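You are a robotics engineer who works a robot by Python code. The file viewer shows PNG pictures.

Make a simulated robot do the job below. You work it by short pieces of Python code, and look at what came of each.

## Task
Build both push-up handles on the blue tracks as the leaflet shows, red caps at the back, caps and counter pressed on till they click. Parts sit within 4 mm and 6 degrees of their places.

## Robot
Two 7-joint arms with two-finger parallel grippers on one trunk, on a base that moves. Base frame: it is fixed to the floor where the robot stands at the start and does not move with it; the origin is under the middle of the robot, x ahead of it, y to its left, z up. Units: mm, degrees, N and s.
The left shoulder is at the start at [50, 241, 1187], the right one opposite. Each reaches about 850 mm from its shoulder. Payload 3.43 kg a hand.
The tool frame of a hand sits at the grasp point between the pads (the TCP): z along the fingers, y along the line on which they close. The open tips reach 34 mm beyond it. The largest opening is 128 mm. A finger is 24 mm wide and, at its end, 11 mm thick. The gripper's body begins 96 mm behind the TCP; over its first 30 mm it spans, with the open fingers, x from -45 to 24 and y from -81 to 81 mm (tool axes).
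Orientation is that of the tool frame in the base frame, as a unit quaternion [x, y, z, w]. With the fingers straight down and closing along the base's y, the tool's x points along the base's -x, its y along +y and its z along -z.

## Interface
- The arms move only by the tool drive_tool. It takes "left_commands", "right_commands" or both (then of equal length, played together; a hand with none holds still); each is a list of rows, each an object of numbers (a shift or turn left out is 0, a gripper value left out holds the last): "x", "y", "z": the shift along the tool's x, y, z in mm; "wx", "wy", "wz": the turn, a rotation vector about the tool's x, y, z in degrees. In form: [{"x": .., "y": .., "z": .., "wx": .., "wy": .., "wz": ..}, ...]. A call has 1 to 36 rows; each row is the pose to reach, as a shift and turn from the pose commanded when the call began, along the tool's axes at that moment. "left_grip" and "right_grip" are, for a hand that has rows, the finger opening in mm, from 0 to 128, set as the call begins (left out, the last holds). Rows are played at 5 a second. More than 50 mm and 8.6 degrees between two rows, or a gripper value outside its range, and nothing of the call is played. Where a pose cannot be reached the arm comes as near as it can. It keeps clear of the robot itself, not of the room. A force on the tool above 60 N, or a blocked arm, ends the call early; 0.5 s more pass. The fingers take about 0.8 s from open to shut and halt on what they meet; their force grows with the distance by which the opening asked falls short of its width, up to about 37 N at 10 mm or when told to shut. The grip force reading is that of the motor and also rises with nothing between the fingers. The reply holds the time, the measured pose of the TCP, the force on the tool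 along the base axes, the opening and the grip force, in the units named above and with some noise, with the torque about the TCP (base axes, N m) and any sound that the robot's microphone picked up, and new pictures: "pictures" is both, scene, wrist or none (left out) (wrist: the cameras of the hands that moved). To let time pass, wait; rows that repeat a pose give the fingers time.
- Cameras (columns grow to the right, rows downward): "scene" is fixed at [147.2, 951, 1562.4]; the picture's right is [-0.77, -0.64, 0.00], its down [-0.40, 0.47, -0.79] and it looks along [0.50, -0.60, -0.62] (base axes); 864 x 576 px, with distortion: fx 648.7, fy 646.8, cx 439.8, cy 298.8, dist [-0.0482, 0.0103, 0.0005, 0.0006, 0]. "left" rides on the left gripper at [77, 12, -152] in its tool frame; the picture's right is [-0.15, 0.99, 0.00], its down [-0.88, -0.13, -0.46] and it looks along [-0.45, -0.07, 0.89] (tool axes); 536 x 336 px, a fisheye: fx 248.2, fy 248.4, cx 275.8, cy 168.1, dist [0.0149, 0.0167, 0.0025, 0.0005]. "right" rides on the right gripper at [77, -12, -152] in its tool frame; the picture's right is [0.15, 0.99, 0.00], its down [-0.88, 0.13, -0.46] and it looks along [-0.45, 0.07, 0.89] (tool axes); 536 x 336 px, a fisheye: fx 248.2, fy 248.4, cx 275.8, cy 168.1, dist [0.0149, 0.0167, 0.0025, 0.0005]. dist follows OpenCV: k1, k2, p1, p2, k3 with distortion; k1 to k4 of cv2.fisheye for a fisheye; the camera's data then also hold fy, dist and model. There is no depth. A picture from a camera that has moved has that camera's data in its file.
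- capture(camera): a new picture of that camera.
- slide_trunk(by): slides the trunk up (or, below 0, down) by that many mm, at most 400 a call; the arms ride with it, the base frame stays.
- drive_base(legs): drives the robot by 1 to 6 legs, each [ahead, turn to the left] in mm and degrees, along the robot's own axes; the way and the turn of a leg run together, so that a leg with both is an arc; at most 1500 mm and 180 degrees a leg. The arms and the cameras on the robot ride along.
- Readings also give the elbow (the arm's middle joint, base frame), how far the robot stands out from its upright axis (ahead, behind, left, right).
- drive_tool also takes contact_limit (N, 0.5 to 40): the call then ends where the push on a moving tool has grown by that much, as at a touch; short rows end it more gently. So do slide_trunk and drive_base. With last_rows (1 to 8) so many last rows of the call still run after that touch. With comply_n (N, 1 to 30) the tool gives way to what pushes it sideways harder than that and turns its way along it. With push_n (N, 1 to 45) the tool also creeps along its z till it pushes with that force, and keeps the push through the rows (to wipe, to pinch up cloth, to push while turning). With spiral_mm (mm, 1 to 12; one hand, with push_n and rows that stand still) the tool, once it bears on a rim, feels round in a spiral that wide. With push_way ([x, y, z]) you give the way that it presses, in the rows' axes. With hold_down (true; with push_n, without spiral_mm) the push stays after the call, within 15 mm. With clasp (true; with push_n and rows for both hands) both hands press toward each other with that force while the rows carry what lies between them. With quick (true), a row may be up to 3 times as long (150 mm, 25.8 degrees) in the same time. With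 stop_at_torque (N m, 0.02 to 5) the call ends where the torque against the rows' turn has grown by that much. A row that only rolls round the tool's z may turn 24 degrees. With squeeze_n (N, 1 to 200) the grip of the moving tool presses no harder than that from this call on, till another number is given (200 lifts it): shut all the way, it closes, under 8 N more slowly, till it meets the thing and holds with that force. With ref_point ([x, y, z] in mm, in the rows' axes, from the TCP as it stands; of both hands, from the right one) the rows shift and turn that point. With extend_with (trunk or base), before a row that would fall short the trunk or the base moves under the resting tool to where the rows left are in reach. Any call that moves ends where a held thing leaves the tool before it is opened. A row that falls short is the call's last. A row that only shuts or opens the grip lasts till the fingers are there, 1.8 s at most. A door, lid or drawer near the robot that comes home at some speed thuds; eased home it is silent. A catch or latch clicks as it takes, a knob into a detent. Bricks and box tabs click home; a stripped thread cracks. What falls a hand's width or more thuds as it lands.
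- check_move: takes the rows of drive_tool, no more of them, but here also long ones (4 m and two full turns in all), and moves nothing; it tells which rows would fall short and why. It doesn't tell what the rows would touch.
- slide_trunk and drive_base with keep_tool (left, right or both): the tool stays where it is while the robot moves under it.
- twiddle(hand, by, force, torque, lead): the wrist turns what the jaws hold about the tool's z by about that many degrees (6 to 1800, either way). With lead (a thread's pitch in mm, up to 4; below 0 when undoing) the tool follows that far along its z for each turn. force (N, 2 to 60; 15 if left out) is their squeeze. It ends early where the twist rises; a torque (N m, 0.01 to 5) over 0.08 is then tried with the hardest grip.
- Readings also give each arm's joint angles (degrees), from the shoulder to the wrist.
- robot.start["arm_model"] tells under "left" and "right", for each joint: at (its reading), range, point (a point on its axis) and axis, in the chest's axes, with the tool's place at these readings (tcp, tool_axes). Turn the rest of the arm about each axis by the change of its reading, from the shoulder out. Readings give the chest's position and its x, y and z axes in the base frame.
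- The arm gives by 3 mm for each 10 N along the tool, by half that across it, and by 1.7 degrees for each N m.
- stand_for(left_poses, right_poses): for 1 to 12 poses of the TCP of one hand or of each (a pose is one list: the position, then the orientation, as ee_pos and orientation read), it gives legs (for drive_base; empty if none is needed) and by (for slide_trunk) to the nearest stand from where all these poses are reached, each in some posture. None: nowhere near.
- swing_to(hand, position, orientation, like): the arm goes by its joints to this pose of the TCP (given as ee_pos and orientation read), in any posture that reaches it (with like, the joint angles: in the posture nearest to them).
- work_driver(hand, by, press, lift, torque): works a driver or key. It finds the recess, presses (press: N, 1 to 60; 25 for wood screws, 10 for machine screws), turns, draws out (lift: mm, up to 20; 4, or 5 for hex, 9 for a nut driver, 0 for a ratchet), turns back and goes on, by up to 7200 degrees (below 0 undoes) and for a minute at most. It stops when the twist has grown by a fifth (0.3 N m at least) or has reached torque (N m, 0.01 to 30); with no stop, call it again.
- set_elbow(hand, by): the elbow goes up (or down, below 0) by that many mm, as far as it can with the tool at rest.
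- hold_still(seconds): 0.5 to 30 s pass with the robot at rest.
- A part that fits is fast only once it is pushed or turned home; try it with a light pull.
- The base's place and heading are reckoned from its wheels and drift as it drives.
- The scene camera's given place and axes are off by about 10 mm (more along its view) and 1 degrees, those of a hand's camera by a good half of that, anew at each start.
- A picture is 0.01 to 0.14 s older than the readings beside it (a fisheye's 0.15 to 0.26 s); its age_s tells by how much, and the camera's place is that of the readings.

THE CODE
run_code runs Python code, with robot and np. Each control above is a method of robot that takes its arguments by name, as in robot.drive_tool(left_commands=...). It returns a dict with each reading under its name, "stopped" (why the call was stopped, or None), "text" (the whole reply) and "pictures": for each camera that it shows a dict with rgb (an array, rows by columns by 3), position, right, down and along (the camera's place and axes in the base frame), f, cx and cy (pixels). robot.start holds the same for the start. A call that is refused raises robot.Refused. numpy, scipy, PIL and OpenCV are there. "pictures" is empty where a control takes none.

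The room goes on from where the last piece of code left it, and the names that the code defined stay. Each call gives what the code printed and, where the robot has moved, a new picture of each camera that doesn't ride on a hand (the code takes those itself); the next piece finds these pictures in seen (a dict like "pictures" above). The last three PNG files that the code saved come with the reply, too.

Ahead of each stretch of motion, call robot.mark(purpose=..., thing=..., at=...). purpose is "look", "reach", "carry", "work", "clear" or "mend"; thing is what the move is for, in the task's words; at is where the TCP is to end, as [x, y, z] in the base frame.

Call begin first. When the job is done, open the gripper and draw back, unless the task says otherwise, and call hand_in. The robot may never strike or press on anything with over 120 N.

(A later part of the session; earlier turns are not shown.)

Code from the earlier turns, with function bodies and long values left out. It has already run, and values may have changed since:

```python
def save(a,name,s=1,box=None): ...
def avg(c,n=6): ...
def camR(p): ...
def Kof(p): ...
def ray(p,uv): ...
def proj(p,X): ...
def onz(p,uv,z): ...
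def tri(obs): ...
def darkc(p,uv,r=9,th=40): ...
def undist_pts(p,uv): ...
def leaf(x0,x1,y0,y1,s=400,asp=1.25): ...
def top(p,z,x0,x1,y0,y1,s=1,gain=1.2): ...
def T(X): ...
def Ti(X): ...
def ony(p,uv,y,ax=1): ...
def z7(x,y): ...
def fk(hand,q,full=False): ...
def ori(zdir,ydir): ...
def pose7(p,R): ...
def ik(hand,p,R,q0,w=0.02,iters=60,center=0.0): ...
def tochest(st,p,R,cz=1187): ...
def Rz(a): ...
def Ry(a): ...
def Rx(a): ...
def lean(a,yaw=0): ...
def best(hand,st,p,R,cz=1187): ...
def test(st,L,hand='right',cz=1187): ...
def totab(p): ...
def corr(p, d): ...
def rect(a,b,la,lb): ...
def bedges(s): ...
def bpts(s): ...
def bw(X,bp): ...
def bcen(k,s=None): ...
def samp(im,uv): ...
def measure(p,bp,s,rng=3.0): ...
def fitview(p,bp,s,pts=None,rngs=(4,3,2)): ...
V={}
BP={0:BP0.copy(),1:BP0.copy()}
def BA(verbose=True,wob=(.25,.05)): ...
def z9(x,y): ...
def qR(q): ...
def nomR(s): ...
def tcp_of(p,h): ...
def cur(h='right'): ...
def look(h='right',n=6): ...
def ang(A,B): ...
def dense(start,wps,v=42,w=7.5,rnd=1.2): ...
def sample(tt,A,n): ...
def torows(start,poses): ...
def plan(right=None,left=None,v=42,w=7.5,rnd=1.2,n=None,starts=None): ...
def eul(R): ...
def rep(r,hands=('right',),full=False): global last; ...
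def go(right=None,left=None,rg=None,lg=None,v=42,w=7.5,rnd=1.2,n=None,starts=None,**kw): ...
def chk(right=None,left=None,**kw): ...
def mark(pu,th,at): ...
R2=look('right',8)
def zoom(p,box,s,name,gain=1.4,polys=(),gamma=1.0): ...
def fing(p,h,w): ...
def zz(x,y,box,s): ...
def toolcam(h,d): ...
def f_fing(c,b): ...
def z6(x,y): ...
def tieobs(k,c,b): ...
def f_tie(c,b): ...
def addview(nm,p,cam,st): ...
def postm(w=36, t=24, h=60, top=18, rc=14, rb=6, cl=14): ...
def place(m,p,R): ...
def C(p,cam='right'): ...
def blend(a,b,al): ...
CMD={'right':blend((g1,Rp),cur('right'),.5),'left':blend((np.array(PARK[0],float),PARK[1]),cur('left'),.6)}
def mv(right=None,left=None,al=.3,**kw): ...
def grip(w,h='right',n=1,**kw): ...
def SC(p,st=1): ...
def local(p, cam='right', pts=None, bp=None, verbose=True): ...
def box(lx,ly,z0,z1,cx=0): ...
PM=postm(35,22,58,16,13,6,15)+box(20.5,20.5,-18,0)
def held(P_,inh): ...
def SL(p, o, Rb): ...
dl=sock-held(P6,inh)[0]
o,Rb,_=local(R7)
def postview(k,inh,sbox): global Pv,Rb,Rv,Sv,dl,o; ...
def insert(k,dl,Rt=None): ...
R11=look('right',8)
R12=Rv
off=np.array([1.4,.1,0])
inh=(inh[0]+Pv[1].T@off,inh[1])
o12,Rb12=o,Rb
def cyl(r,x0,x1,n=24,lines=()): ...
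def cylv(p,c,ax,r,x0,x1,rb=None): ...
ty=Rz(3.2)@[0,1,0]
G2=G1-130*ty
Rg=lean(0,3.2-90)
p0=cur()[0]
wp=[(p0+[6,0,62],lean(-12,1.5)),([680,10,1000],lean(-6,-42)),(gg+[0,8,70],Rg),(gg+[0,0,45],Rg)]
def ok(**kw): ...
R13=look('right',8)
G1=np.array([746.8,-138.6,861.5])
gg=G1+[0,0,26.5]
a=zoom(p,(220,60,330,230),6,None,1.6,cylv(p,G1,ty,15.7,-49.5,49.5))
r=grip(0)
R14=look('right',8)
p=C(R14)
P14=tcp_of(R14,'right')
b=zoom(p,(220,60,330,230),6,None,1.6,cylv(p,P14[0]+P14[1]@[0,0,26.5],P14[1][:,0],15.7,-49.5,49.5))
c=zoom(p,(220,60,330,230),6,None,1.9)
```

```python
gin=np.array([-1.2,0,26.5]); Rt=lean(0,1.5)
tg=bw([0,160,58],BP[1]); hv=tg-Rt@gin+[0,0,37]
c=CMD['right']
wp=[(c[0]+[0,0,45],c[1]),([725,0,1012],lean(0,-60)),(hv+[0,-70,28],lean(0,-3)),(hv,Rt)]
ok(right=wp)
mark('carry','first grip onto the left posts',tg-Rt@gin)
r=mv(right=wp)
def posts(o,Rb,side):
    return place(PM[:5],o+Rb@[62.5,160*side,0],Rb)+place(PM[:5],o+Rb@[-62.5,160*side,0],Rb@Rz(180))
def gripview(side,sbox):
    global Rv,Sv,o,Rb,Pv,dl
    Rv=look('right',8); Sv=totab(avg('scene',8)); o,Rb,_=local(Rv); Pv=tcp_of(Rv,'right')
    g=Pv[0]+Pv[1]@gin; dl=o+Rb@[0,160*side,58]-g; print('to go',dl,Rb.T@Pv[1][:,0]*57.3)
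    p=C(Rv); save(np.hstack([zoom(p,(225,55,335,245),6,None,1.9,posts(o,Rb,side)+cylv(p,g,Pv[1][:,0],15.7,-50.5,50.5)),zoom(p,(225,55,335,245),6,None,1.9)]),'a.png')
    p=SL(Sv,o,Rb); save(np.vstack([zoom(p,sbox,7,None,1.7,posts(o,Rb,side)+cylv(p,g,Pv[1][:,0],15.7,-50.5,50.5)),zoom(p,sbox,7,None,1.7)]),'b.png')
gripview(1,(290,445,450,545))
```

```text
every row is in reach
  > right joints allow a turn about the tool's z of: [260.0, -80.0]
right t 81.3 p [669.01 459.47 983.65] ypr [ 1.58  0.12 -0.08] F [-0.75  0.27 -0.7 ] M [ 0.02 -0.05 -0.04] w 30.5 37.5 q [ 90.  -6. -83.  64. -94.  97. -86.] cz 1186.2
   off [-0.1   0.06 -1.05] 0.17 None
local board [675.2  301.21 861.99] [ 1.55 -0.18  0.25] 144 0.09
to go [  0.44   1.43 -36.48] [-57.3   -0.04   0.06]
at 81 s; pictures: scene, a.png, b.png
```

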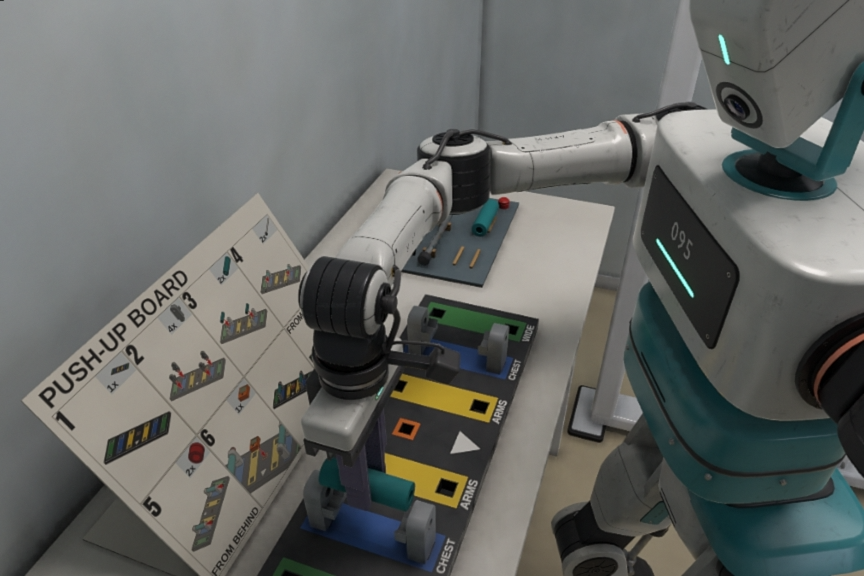

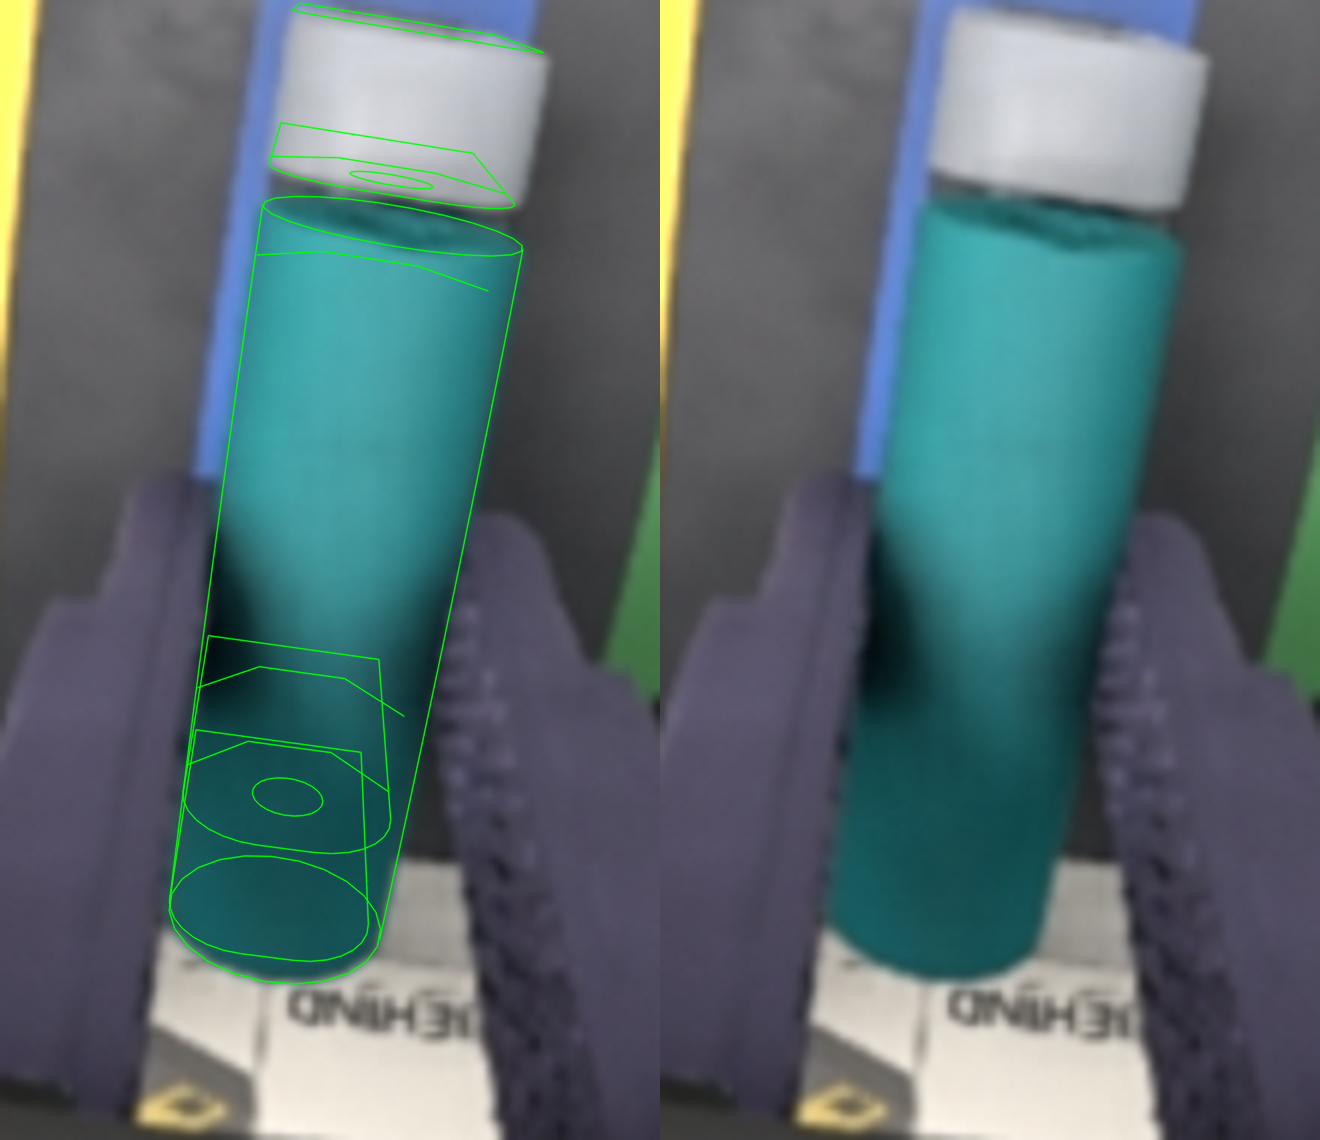

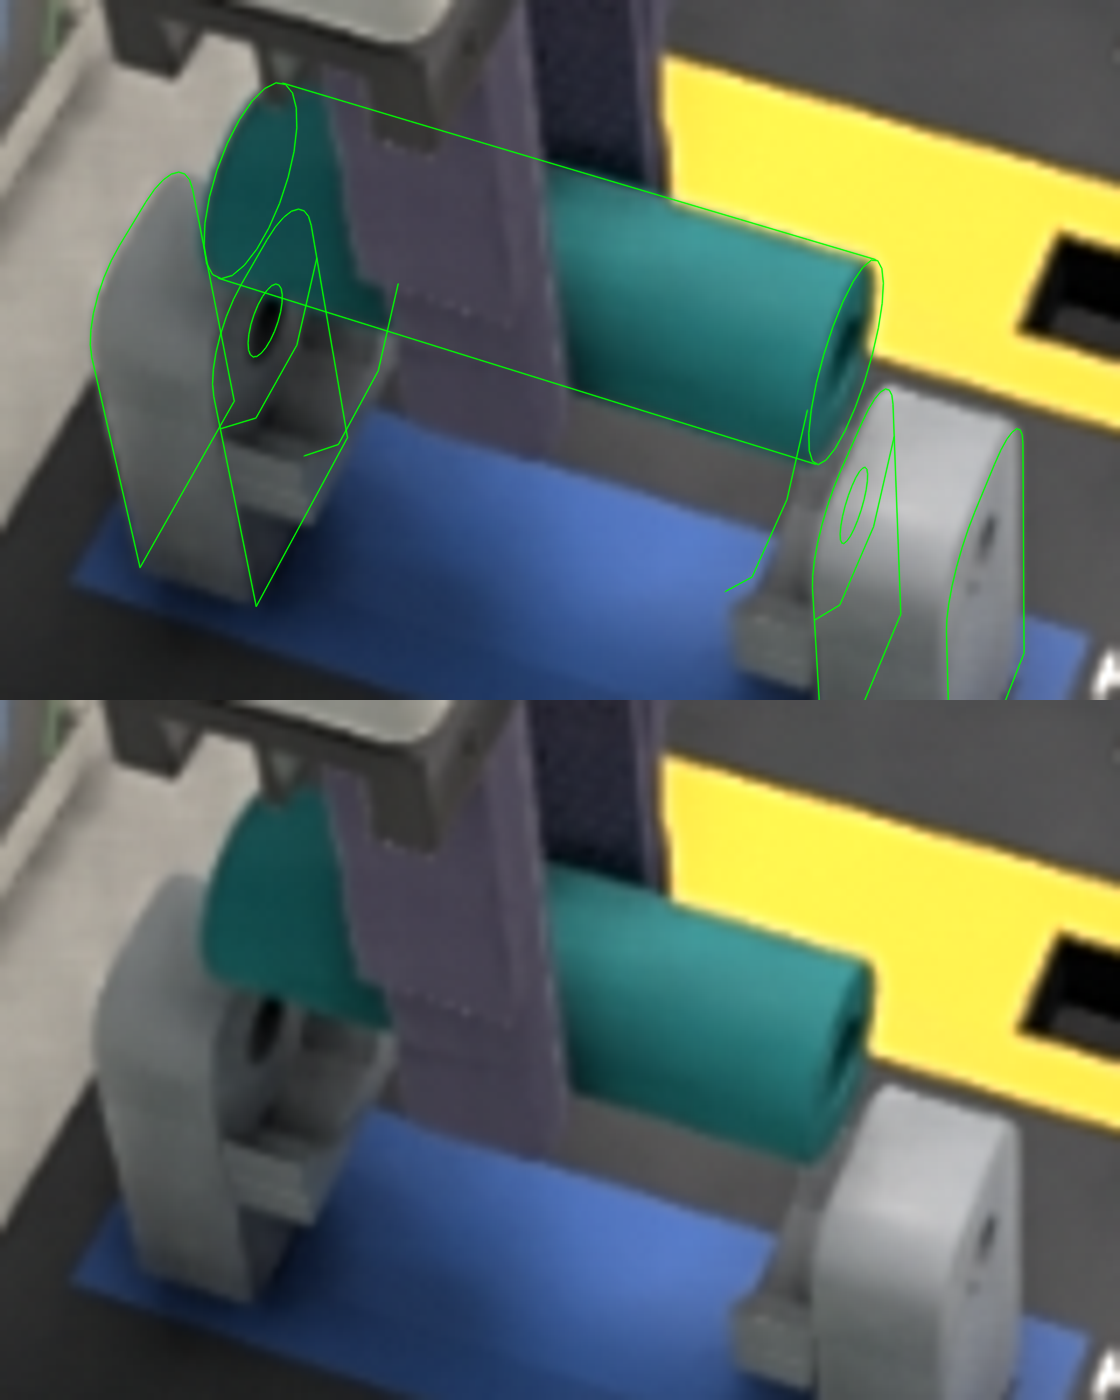

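```python
def setgrip(side,dl,sbox):
    Rt=CMD['right'][1]; pt=CMD['right'][0]+dl
    r=mv(right=[(pt+[0,0,33.5],Rt),(pt+[0,0,-4],Rt)],v=4.5,rnd=.5,contact_limit=5,al=0)
    gripview(side,sbox); return r
r=setgrip(1,dl+[-.4,.1,0],(290,445,450,545))
```

```text
> right joints allow a turn about the tool's z of: [260.0, -80.0]
right t 83.8 p [669.92 460.99 944.  ] ypr [ 1.63 -0.09  0.11] F [0.29 0.22 2.6 ] M [0.02 0.13 0.  ] w 30.5 37.8 q [ 86.  -6. -85.  64. -96.  93. -87.] cz 1186.3
   off [0.8  0.03 0.1 ] 0.22 None
local board [674.17 300.24 863.  ] [ 1.57 -0.03 -0.05] 154 0.10
to go [-1.33 -0.85  3.35] [-57.3   -0.06   0.12]
at 84 s; pictures: scene, a.png, b.png
```

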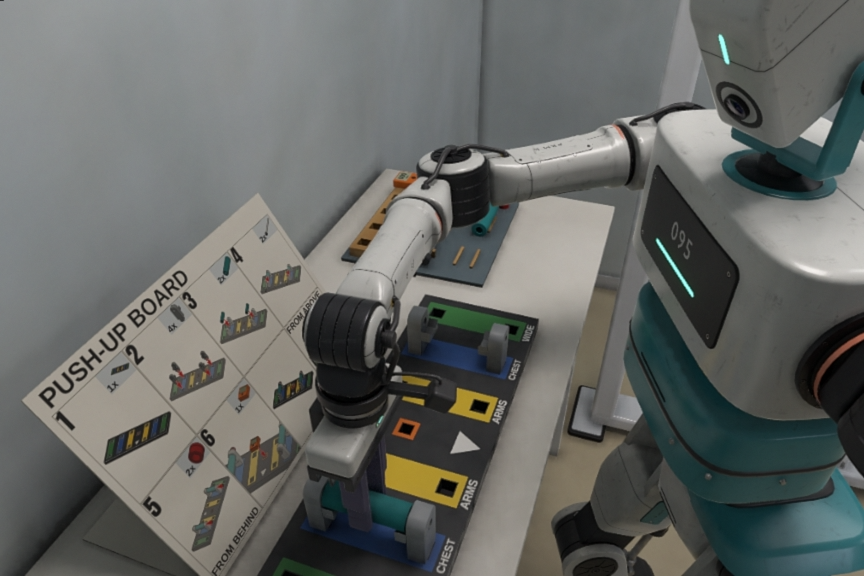

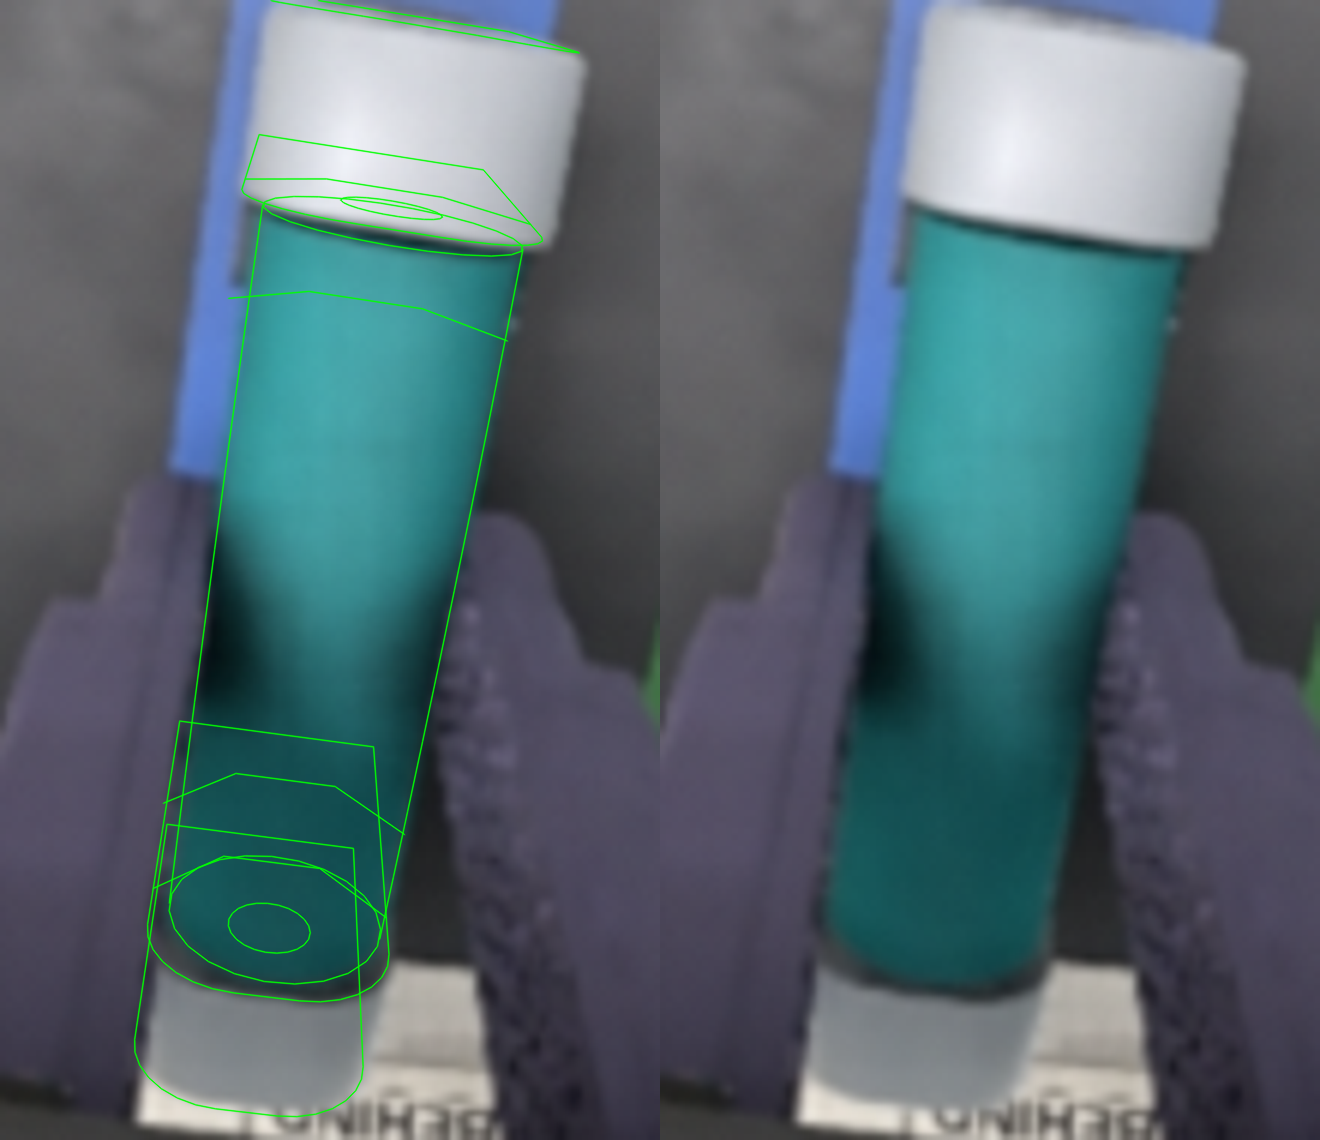

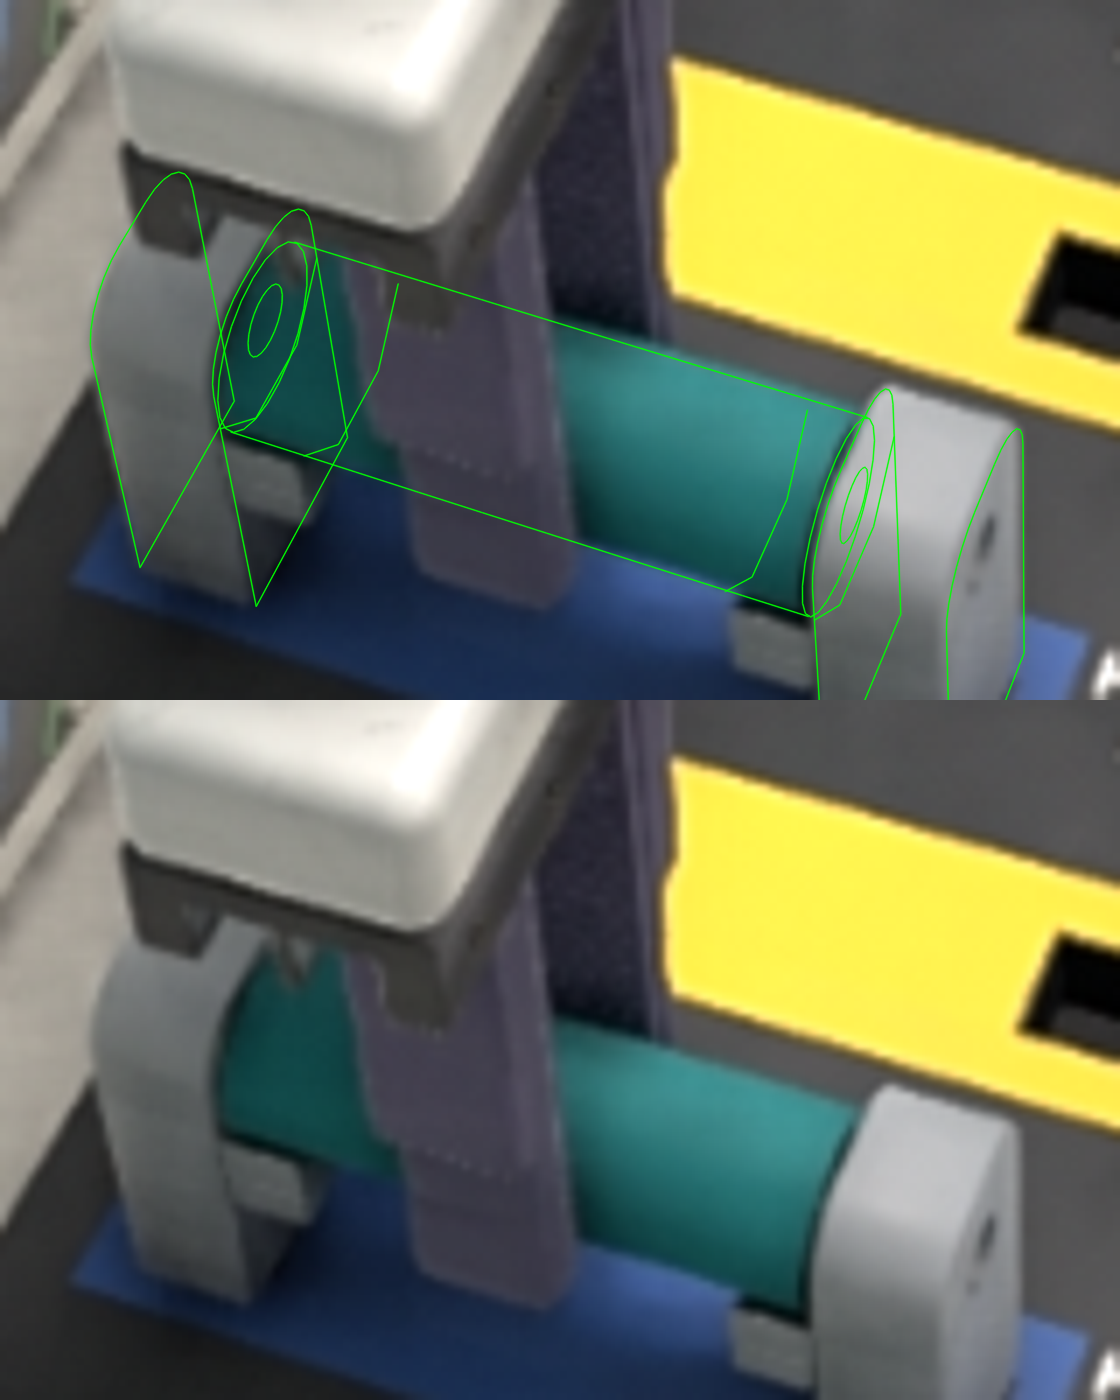

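```python
G2=np.array([747.3,-139.7,861.5])-130.5*ty; gg=G2+[0,0,26.5]
p0=cur()[0]
wp=[(p0+[0,0,45],lean(0,1.5)),([700,150,1005],lean(0,-40)),(gg+[0,25,80],Rg),(gg+[0,0,40],Rg)]
ok(right=wp)
mark('clear','first grip',p0+[0,0,45])
r=grip(52)
Rw=look('right',8); Sw=totab(avg('scene',6))
mark('reach','second grip',gg)
r=mv(right=wp)
R15=look('right',8); p=C(R15); S15=totab(avg('scene',10))
zoom(p,(0,0,536,336),2.8,'a.png',1.4,cylv(p,G2,ty,15.7,-50.3,50.3))
zoom(p,(220,60,330,230),6,'b.png',1.6,cylv(p,G2,ty,15.7,-50.3,50.3))
```

```text
every row is in reach
  > right joints allow a turn about the tool's z of: [260.0, -80.0]
right t 84.6 p [669.17 459.62 943.46] ypr [ 1.6  -0.26  0.05] F [1.05 0.27 0.6 ] M [0. 0. 0.] w 51.3 0.1 q [ 86.  -6. -85.  64. -96.  93. -87.] cz 1186.2
  > right joints allow a turn about the tool's z of: [250.0, -90.0]
right t 89.4 p [ 755.2  -269.55  925.65] ypr [-86.46  -0.03  -0.05] F [0.38 0.18 0.2 ] M [-0.03 -0.01 -0.03] w 51.3 0.0 q [ 80. 112. -89. 101. -88.  82. -79.] cz 1189.6
   off [ 0.62  0.44 -2.35] 0.34 None
at 89 s; pictures: scene, a.png, b.png
```

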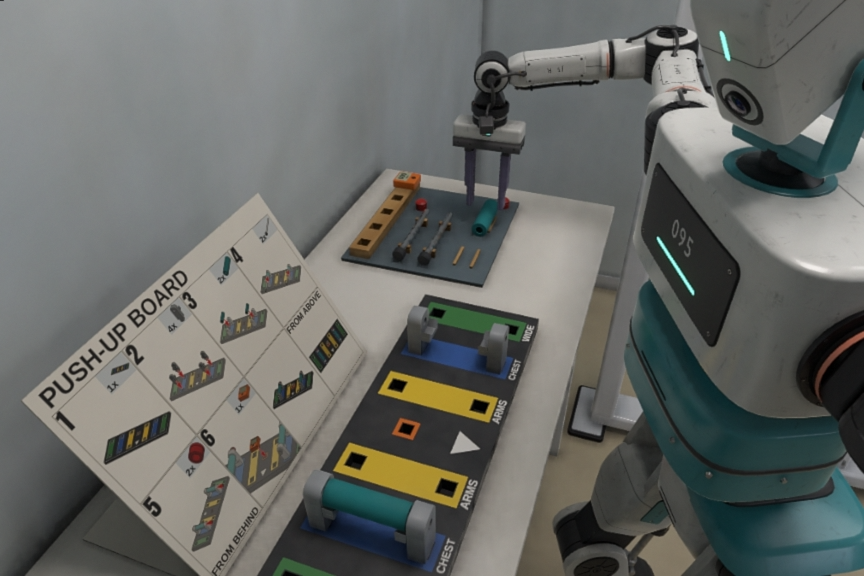

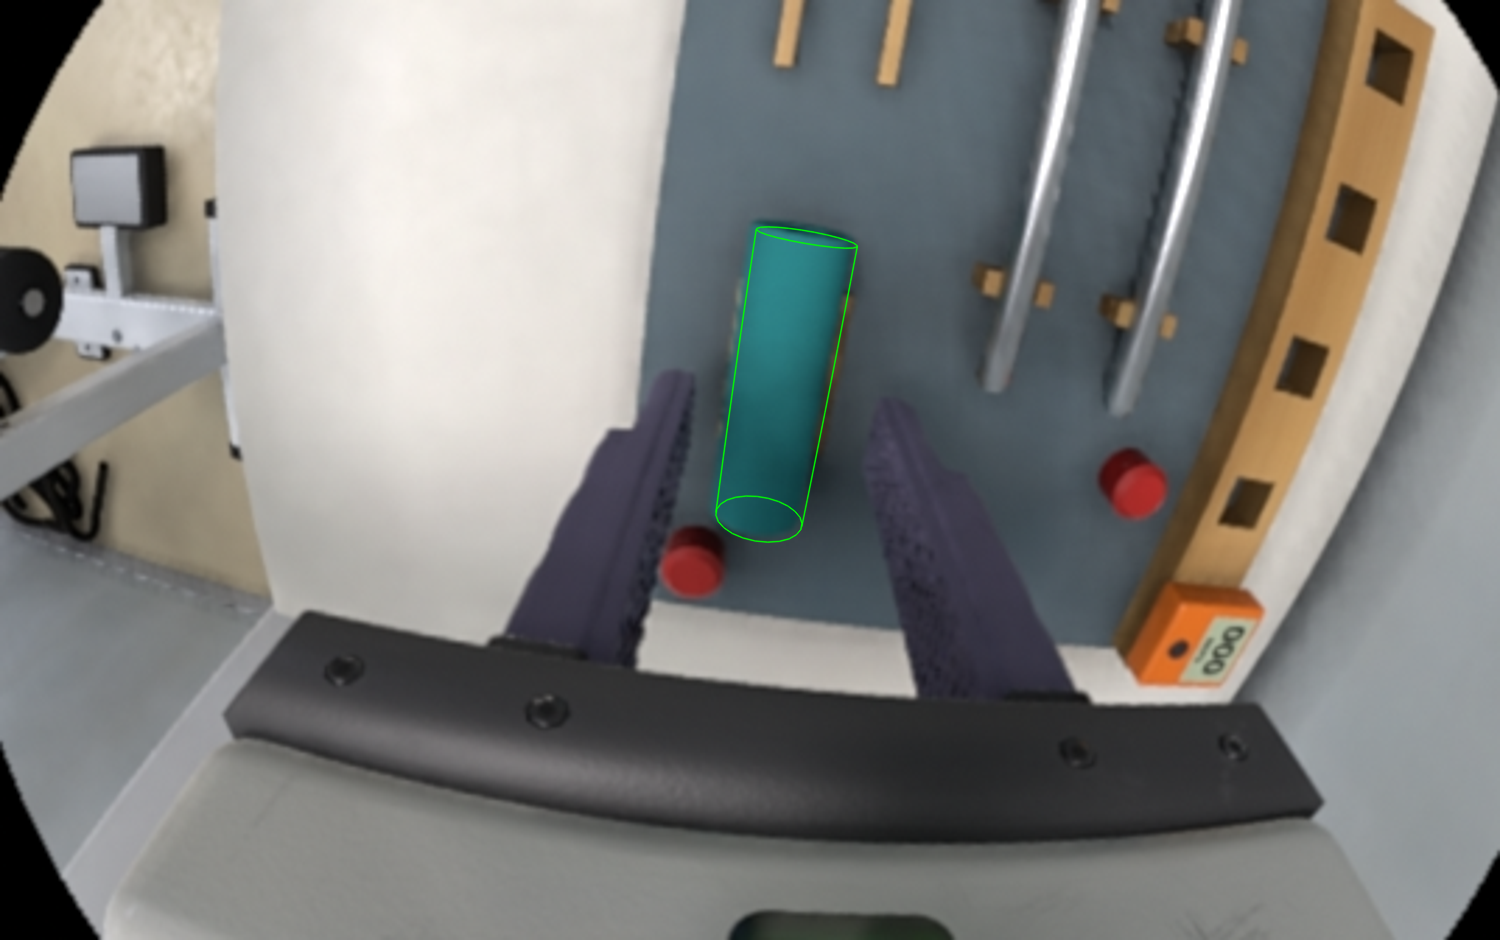

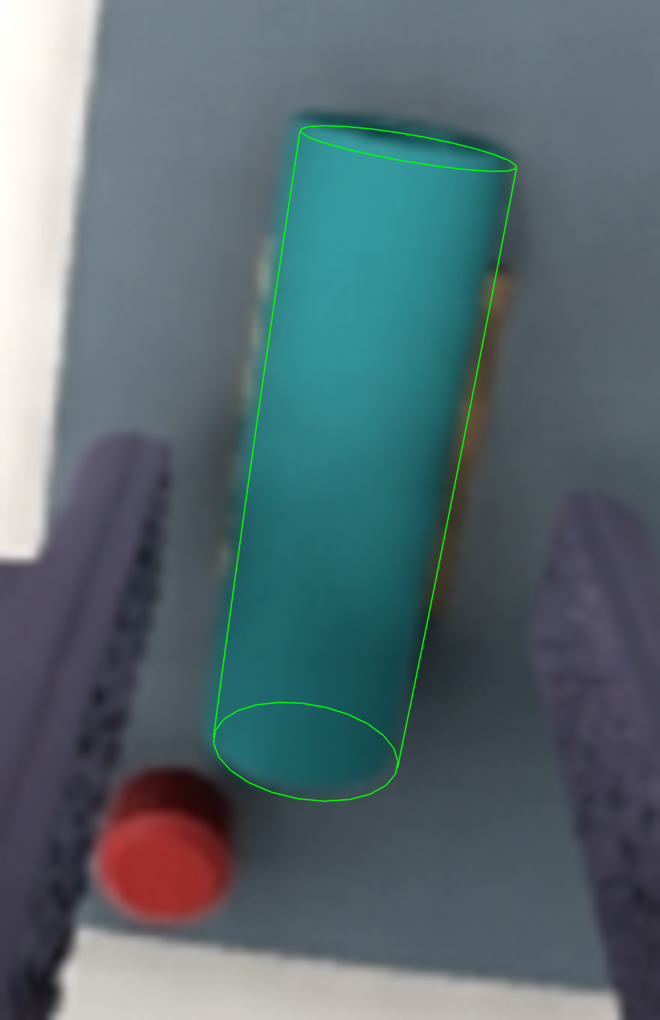

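```python
G2=G2+[-1.3,1.7,0]; gg=G2+[0,0,26]
r=mv(right=[(CMD['right'][0]+(gg-tcp_of(R15,'right')[0]),Rg)],v=18)
assert np.linalg.norm(r['right_contact_force'])<4
r=grip(0); assert 28<r['right_width']<33
R16=look('right',6)
gin=np.array([0,0,26.]); Rt=lean(0,1.5)
tg=bw([0,-160,57],np.array([671,300.3,863,1.5])); hv=tg-Rt@gin+[0,0,38]
c=CMD['right']
wp=[(c[0]+[0,0,45],c[1]),([725,-100,985],lean(0,-52)),(hv+[4,-60,16],lean(0,-3)),(hv,Rt)]
ok(right=wp)
mark('carry','second grip onto the right posts',tg-Rt@gin)
r=mv(right=wp)
gripview(-1,(385,270,535,370)); R17=Rv
```

```text
> right joints allow a turn about the tool's z of: [250.0, -90.0]
right t 90.5 p [ 754.36 -268.61  888.39] ypr [-86.91  -0.06  -0.2 ] F [ 0.88 -0.21  1.  ] M [0.02 0.   0.01] w 51.3 0.0 q [ 78. 111. -94. 101. -89.  74. -78.] cz 1189.6
   off [ 1.51 -0.   -0.76] 0.23 None
  > right joints allow a turn about the tool's z of: [250.0, -90.0]
right t 91.5 p [ 754.32 -268.63  888.39] ypr [-86.92  -0.05  -0.2 ] F [0.61 0.53 0.3 ] M [ 0.   -0.02  0.  ] w 30.4 37.0 q [ 78. 111. -94. 101. -89.  74. -78.] cz 1189.6
every row is in reach
  > right joints allow a turn about the tool's z of: [250.0, -90.0]
right t 95.1 p [675.3  140.59 985.13] ypr [1.4  0.29 0.19] F [-0.71 -0.81 -0.1 ] M [-0.01  0.   -0.01] w 30.4 36.9 q [ 85.  55. -76. 129. -87.  99. -82.] cz 1183.5
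   off [0.11 0.23 1.13] 0.36 None
local board [670.12 303.03 863.69] [ 1.61 -0.18  0.17] 161 0.09
to go [ -0.97   2.24 -37.91] [-57.3    0.21  -0.12]
at 95 s; pictures: scene, a.png, b.png
```

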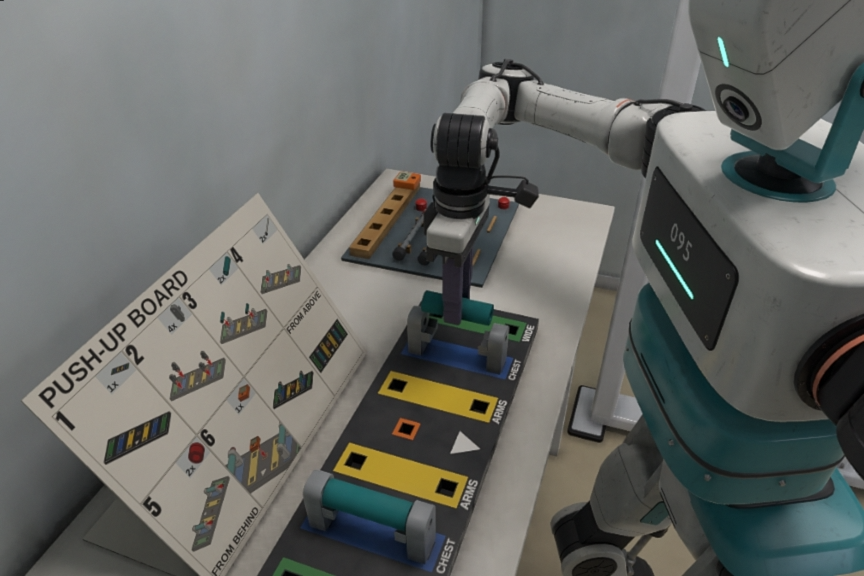

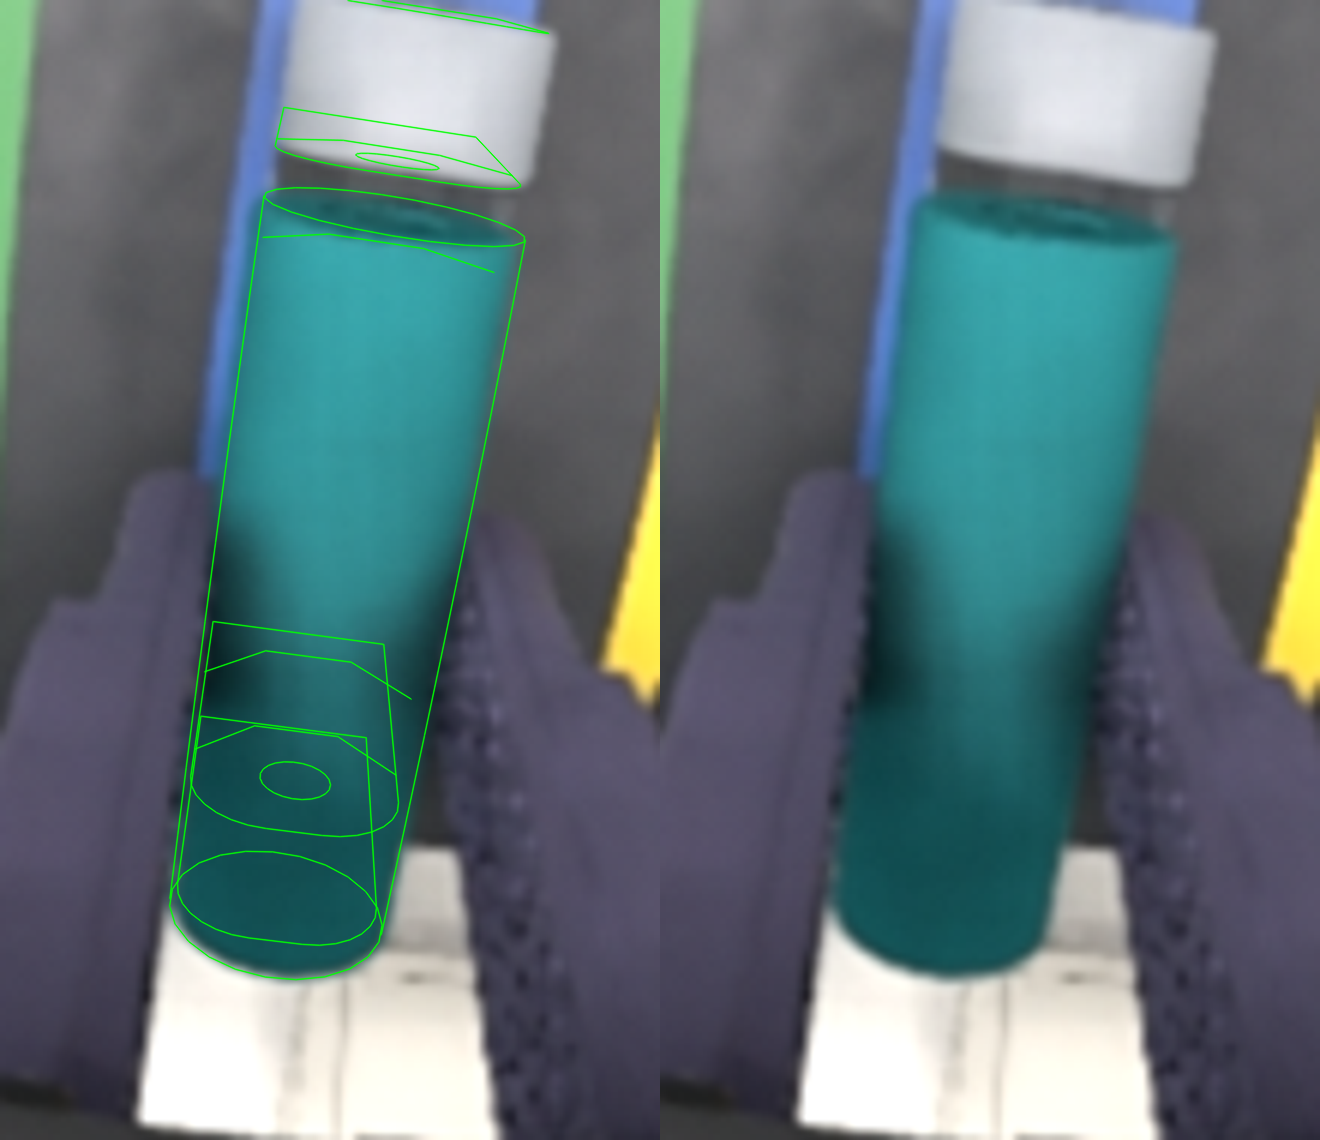

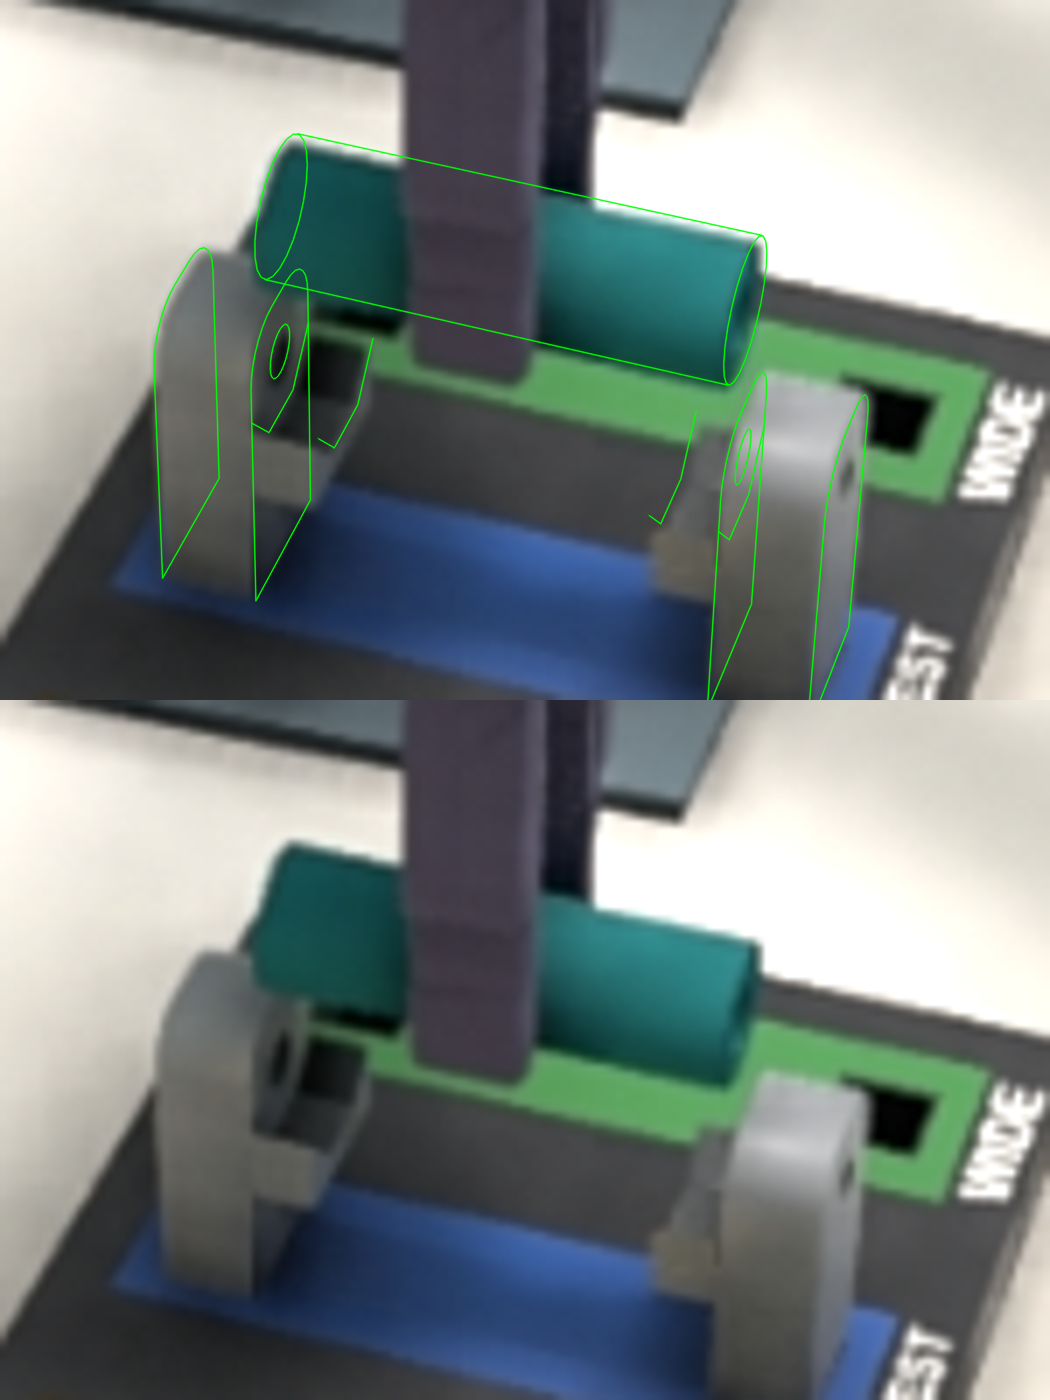

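```python
Rt=Rz(-.7)@CMD['right'][1]; pt=CMD['right'][0]+dl+[-.6,0,0]
r=mv(right=[(pt+[0,0,35],Rt),(pt+[0,0,-3.5],Rt)],v=4.5,rnd=.5,contact_limit=5,al=0)
gripview(-1,(385,270,535,370))
```

```text
> right joints allow a turn about the tool's z of: [250.0, -90.0]
  > stopped in row 12 (right hand): the force on the tool changed by as much as was asked; the commanded pose now lies on the row's line, as far along as the tool got
right t 98.4 p [674.87 143.06 944.36] ypr [ 0.77 -0.12  0.12] F [0.19 0.25 0.6 ] M [-0.01 -0.03  0.02] w 30.4 37.3 q [ 80.  55. -79. 129. -93.  95. -82.] cz 1183.5
   off [1.22 0.39 1.44] 0.22 stopped in row 12 (right hand): the force on the tool changed by as much as was asked; the commanded pose now lies on the row's line, as far along as the tool got
local board [671.27 300.8  863.15] [1.56 0.04 0.01] 153 0.08
to go [ 0.86 -2.26  2.77] [-57.29   0.79   0.08]
at 98 s; pictures: scene, a.png, b.png
```

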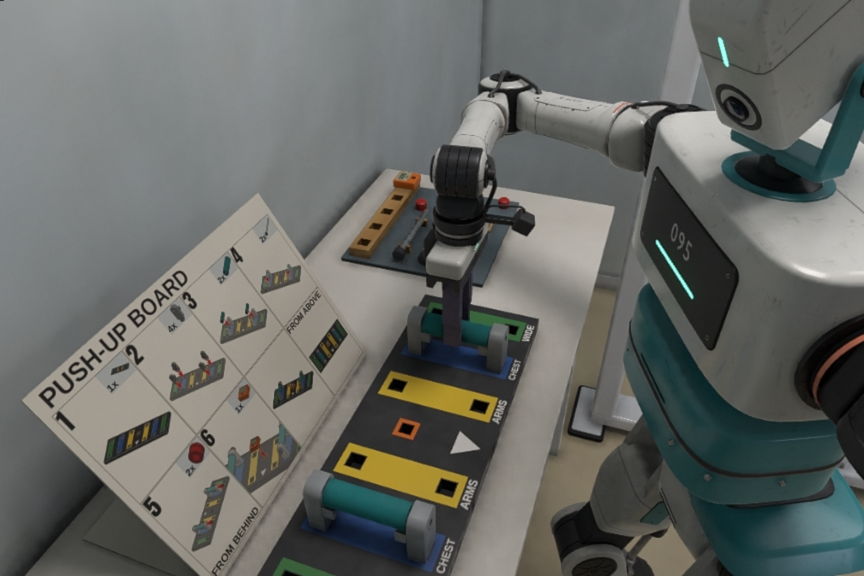

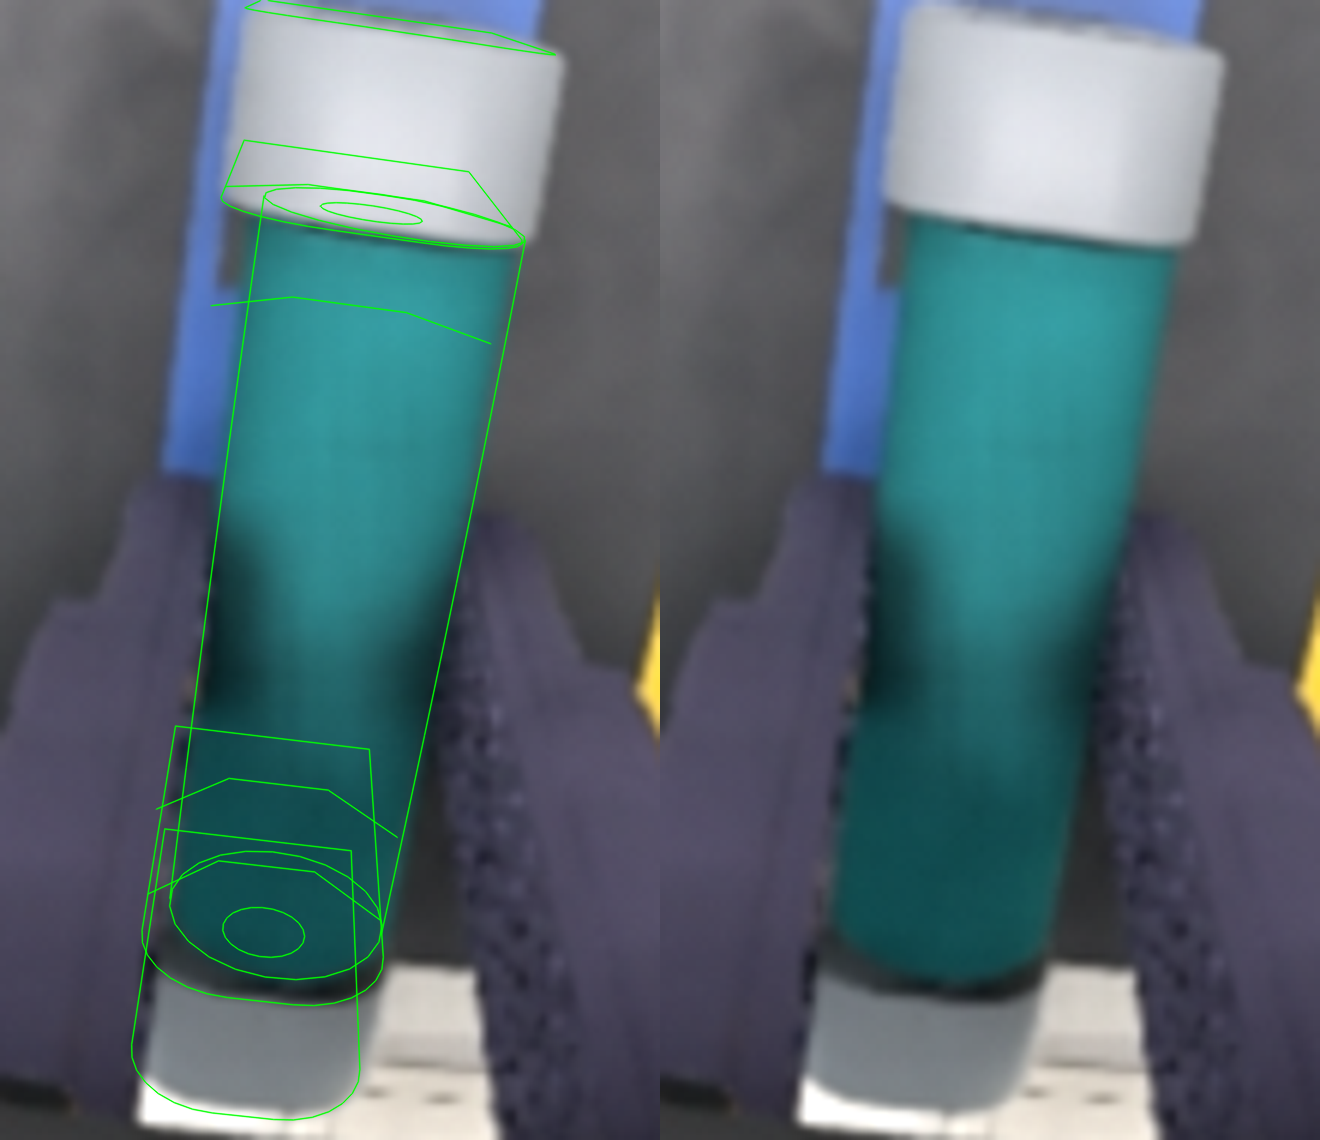

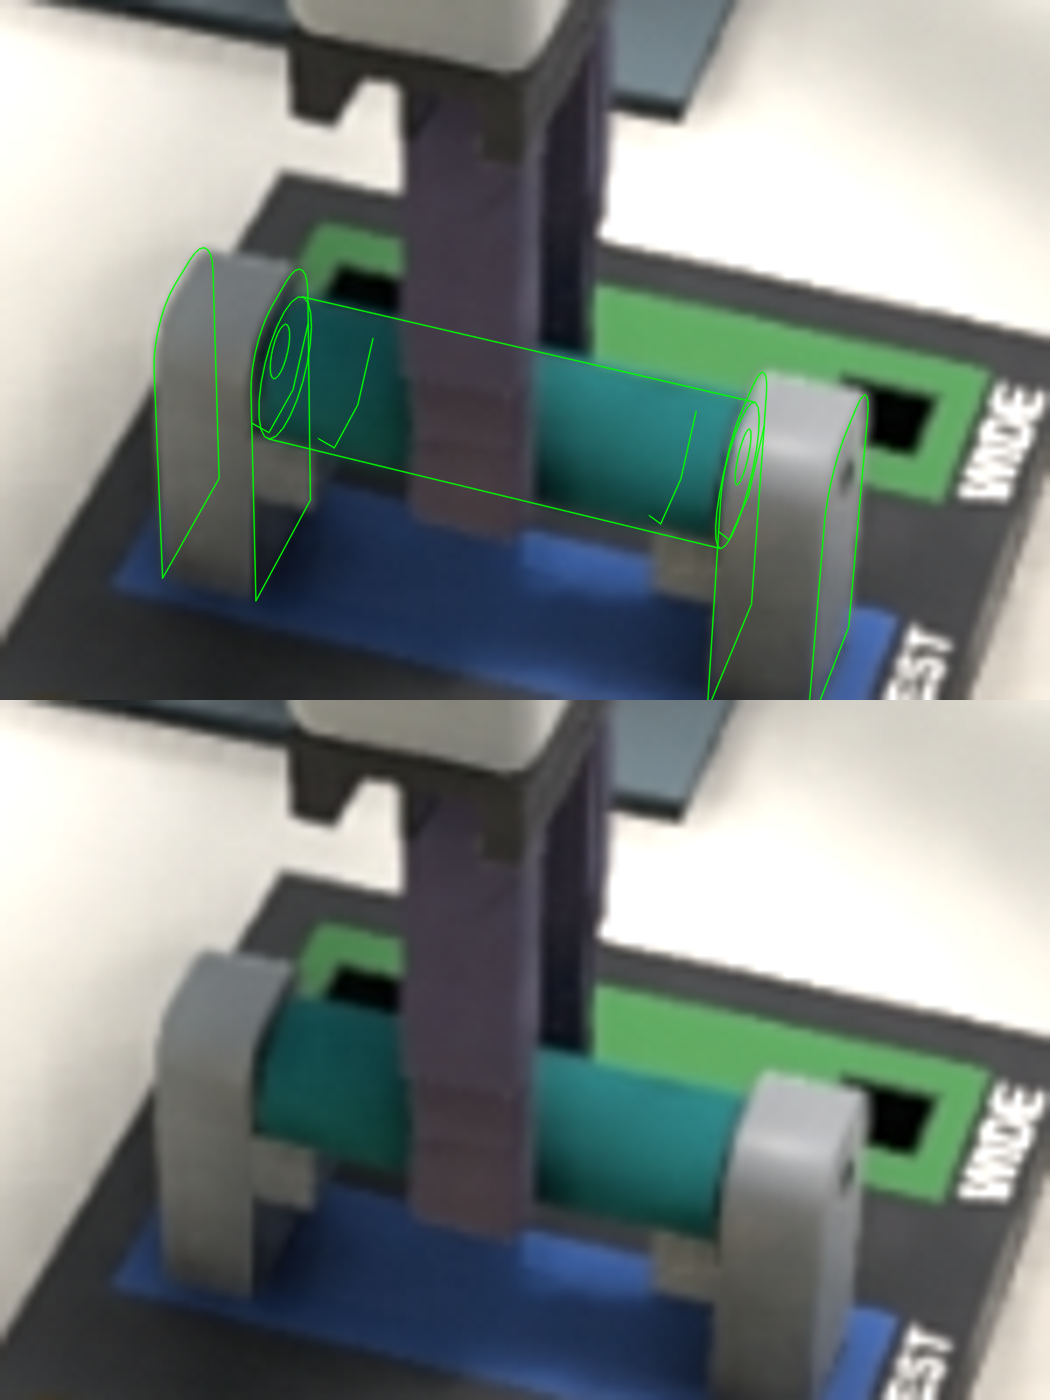

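```python
def rodm(p,h,ax,L=160,hl=14,hr=12,r=5):
    return cylv(p,h,ax,hr,-hl,0)+cylv(p,h,ax,r,0,L)
ta=-ty
HD1=np.array([869.8,-95,858.5]); HD2=HD1+Rz(3.2)@[-50,0,0]
CP1=np.array([900,-281,845.5]); CP2=np.array([733,-350,845.5]); up=np.array([0,0,1.])
CN=np.array([958.5,-341,866.3])
def traym(p): return rodm(p,HD1,ta)+rodm(p,HD2,ta)+cylv(p,CP1,up,12,0,18)+cylv(p,CP2,up,12,0,18)+place(box(52,44,0,16),CN,Rz(3.2))
a=zoom(C(R2),(70,0,340,120),5.5,None,1.5,traym(C(R2))); b=zoom(C(R11),(110,105,380,235),5.5,None,1.5,traym(C(R11)))
save(np.vstack([a,b]),'a.png')
a=zoom(C(R13),(300,80,440,250),5,None,1.5,traym(C(R13))); b=zoom(C(R15),(220,80,460,250),5,None,1.5,traym(C(R15)))
save(np.hstack([a,b]),'b.png')
p=SL(S15,np.array([669,297.5,862.9]),Rz(1.54)); zoom(p,(370,160,530,280),9,'c.png',1.5,traym(p))
```

```text
at 98 s; pictures: a.png, b.png, c.png
```

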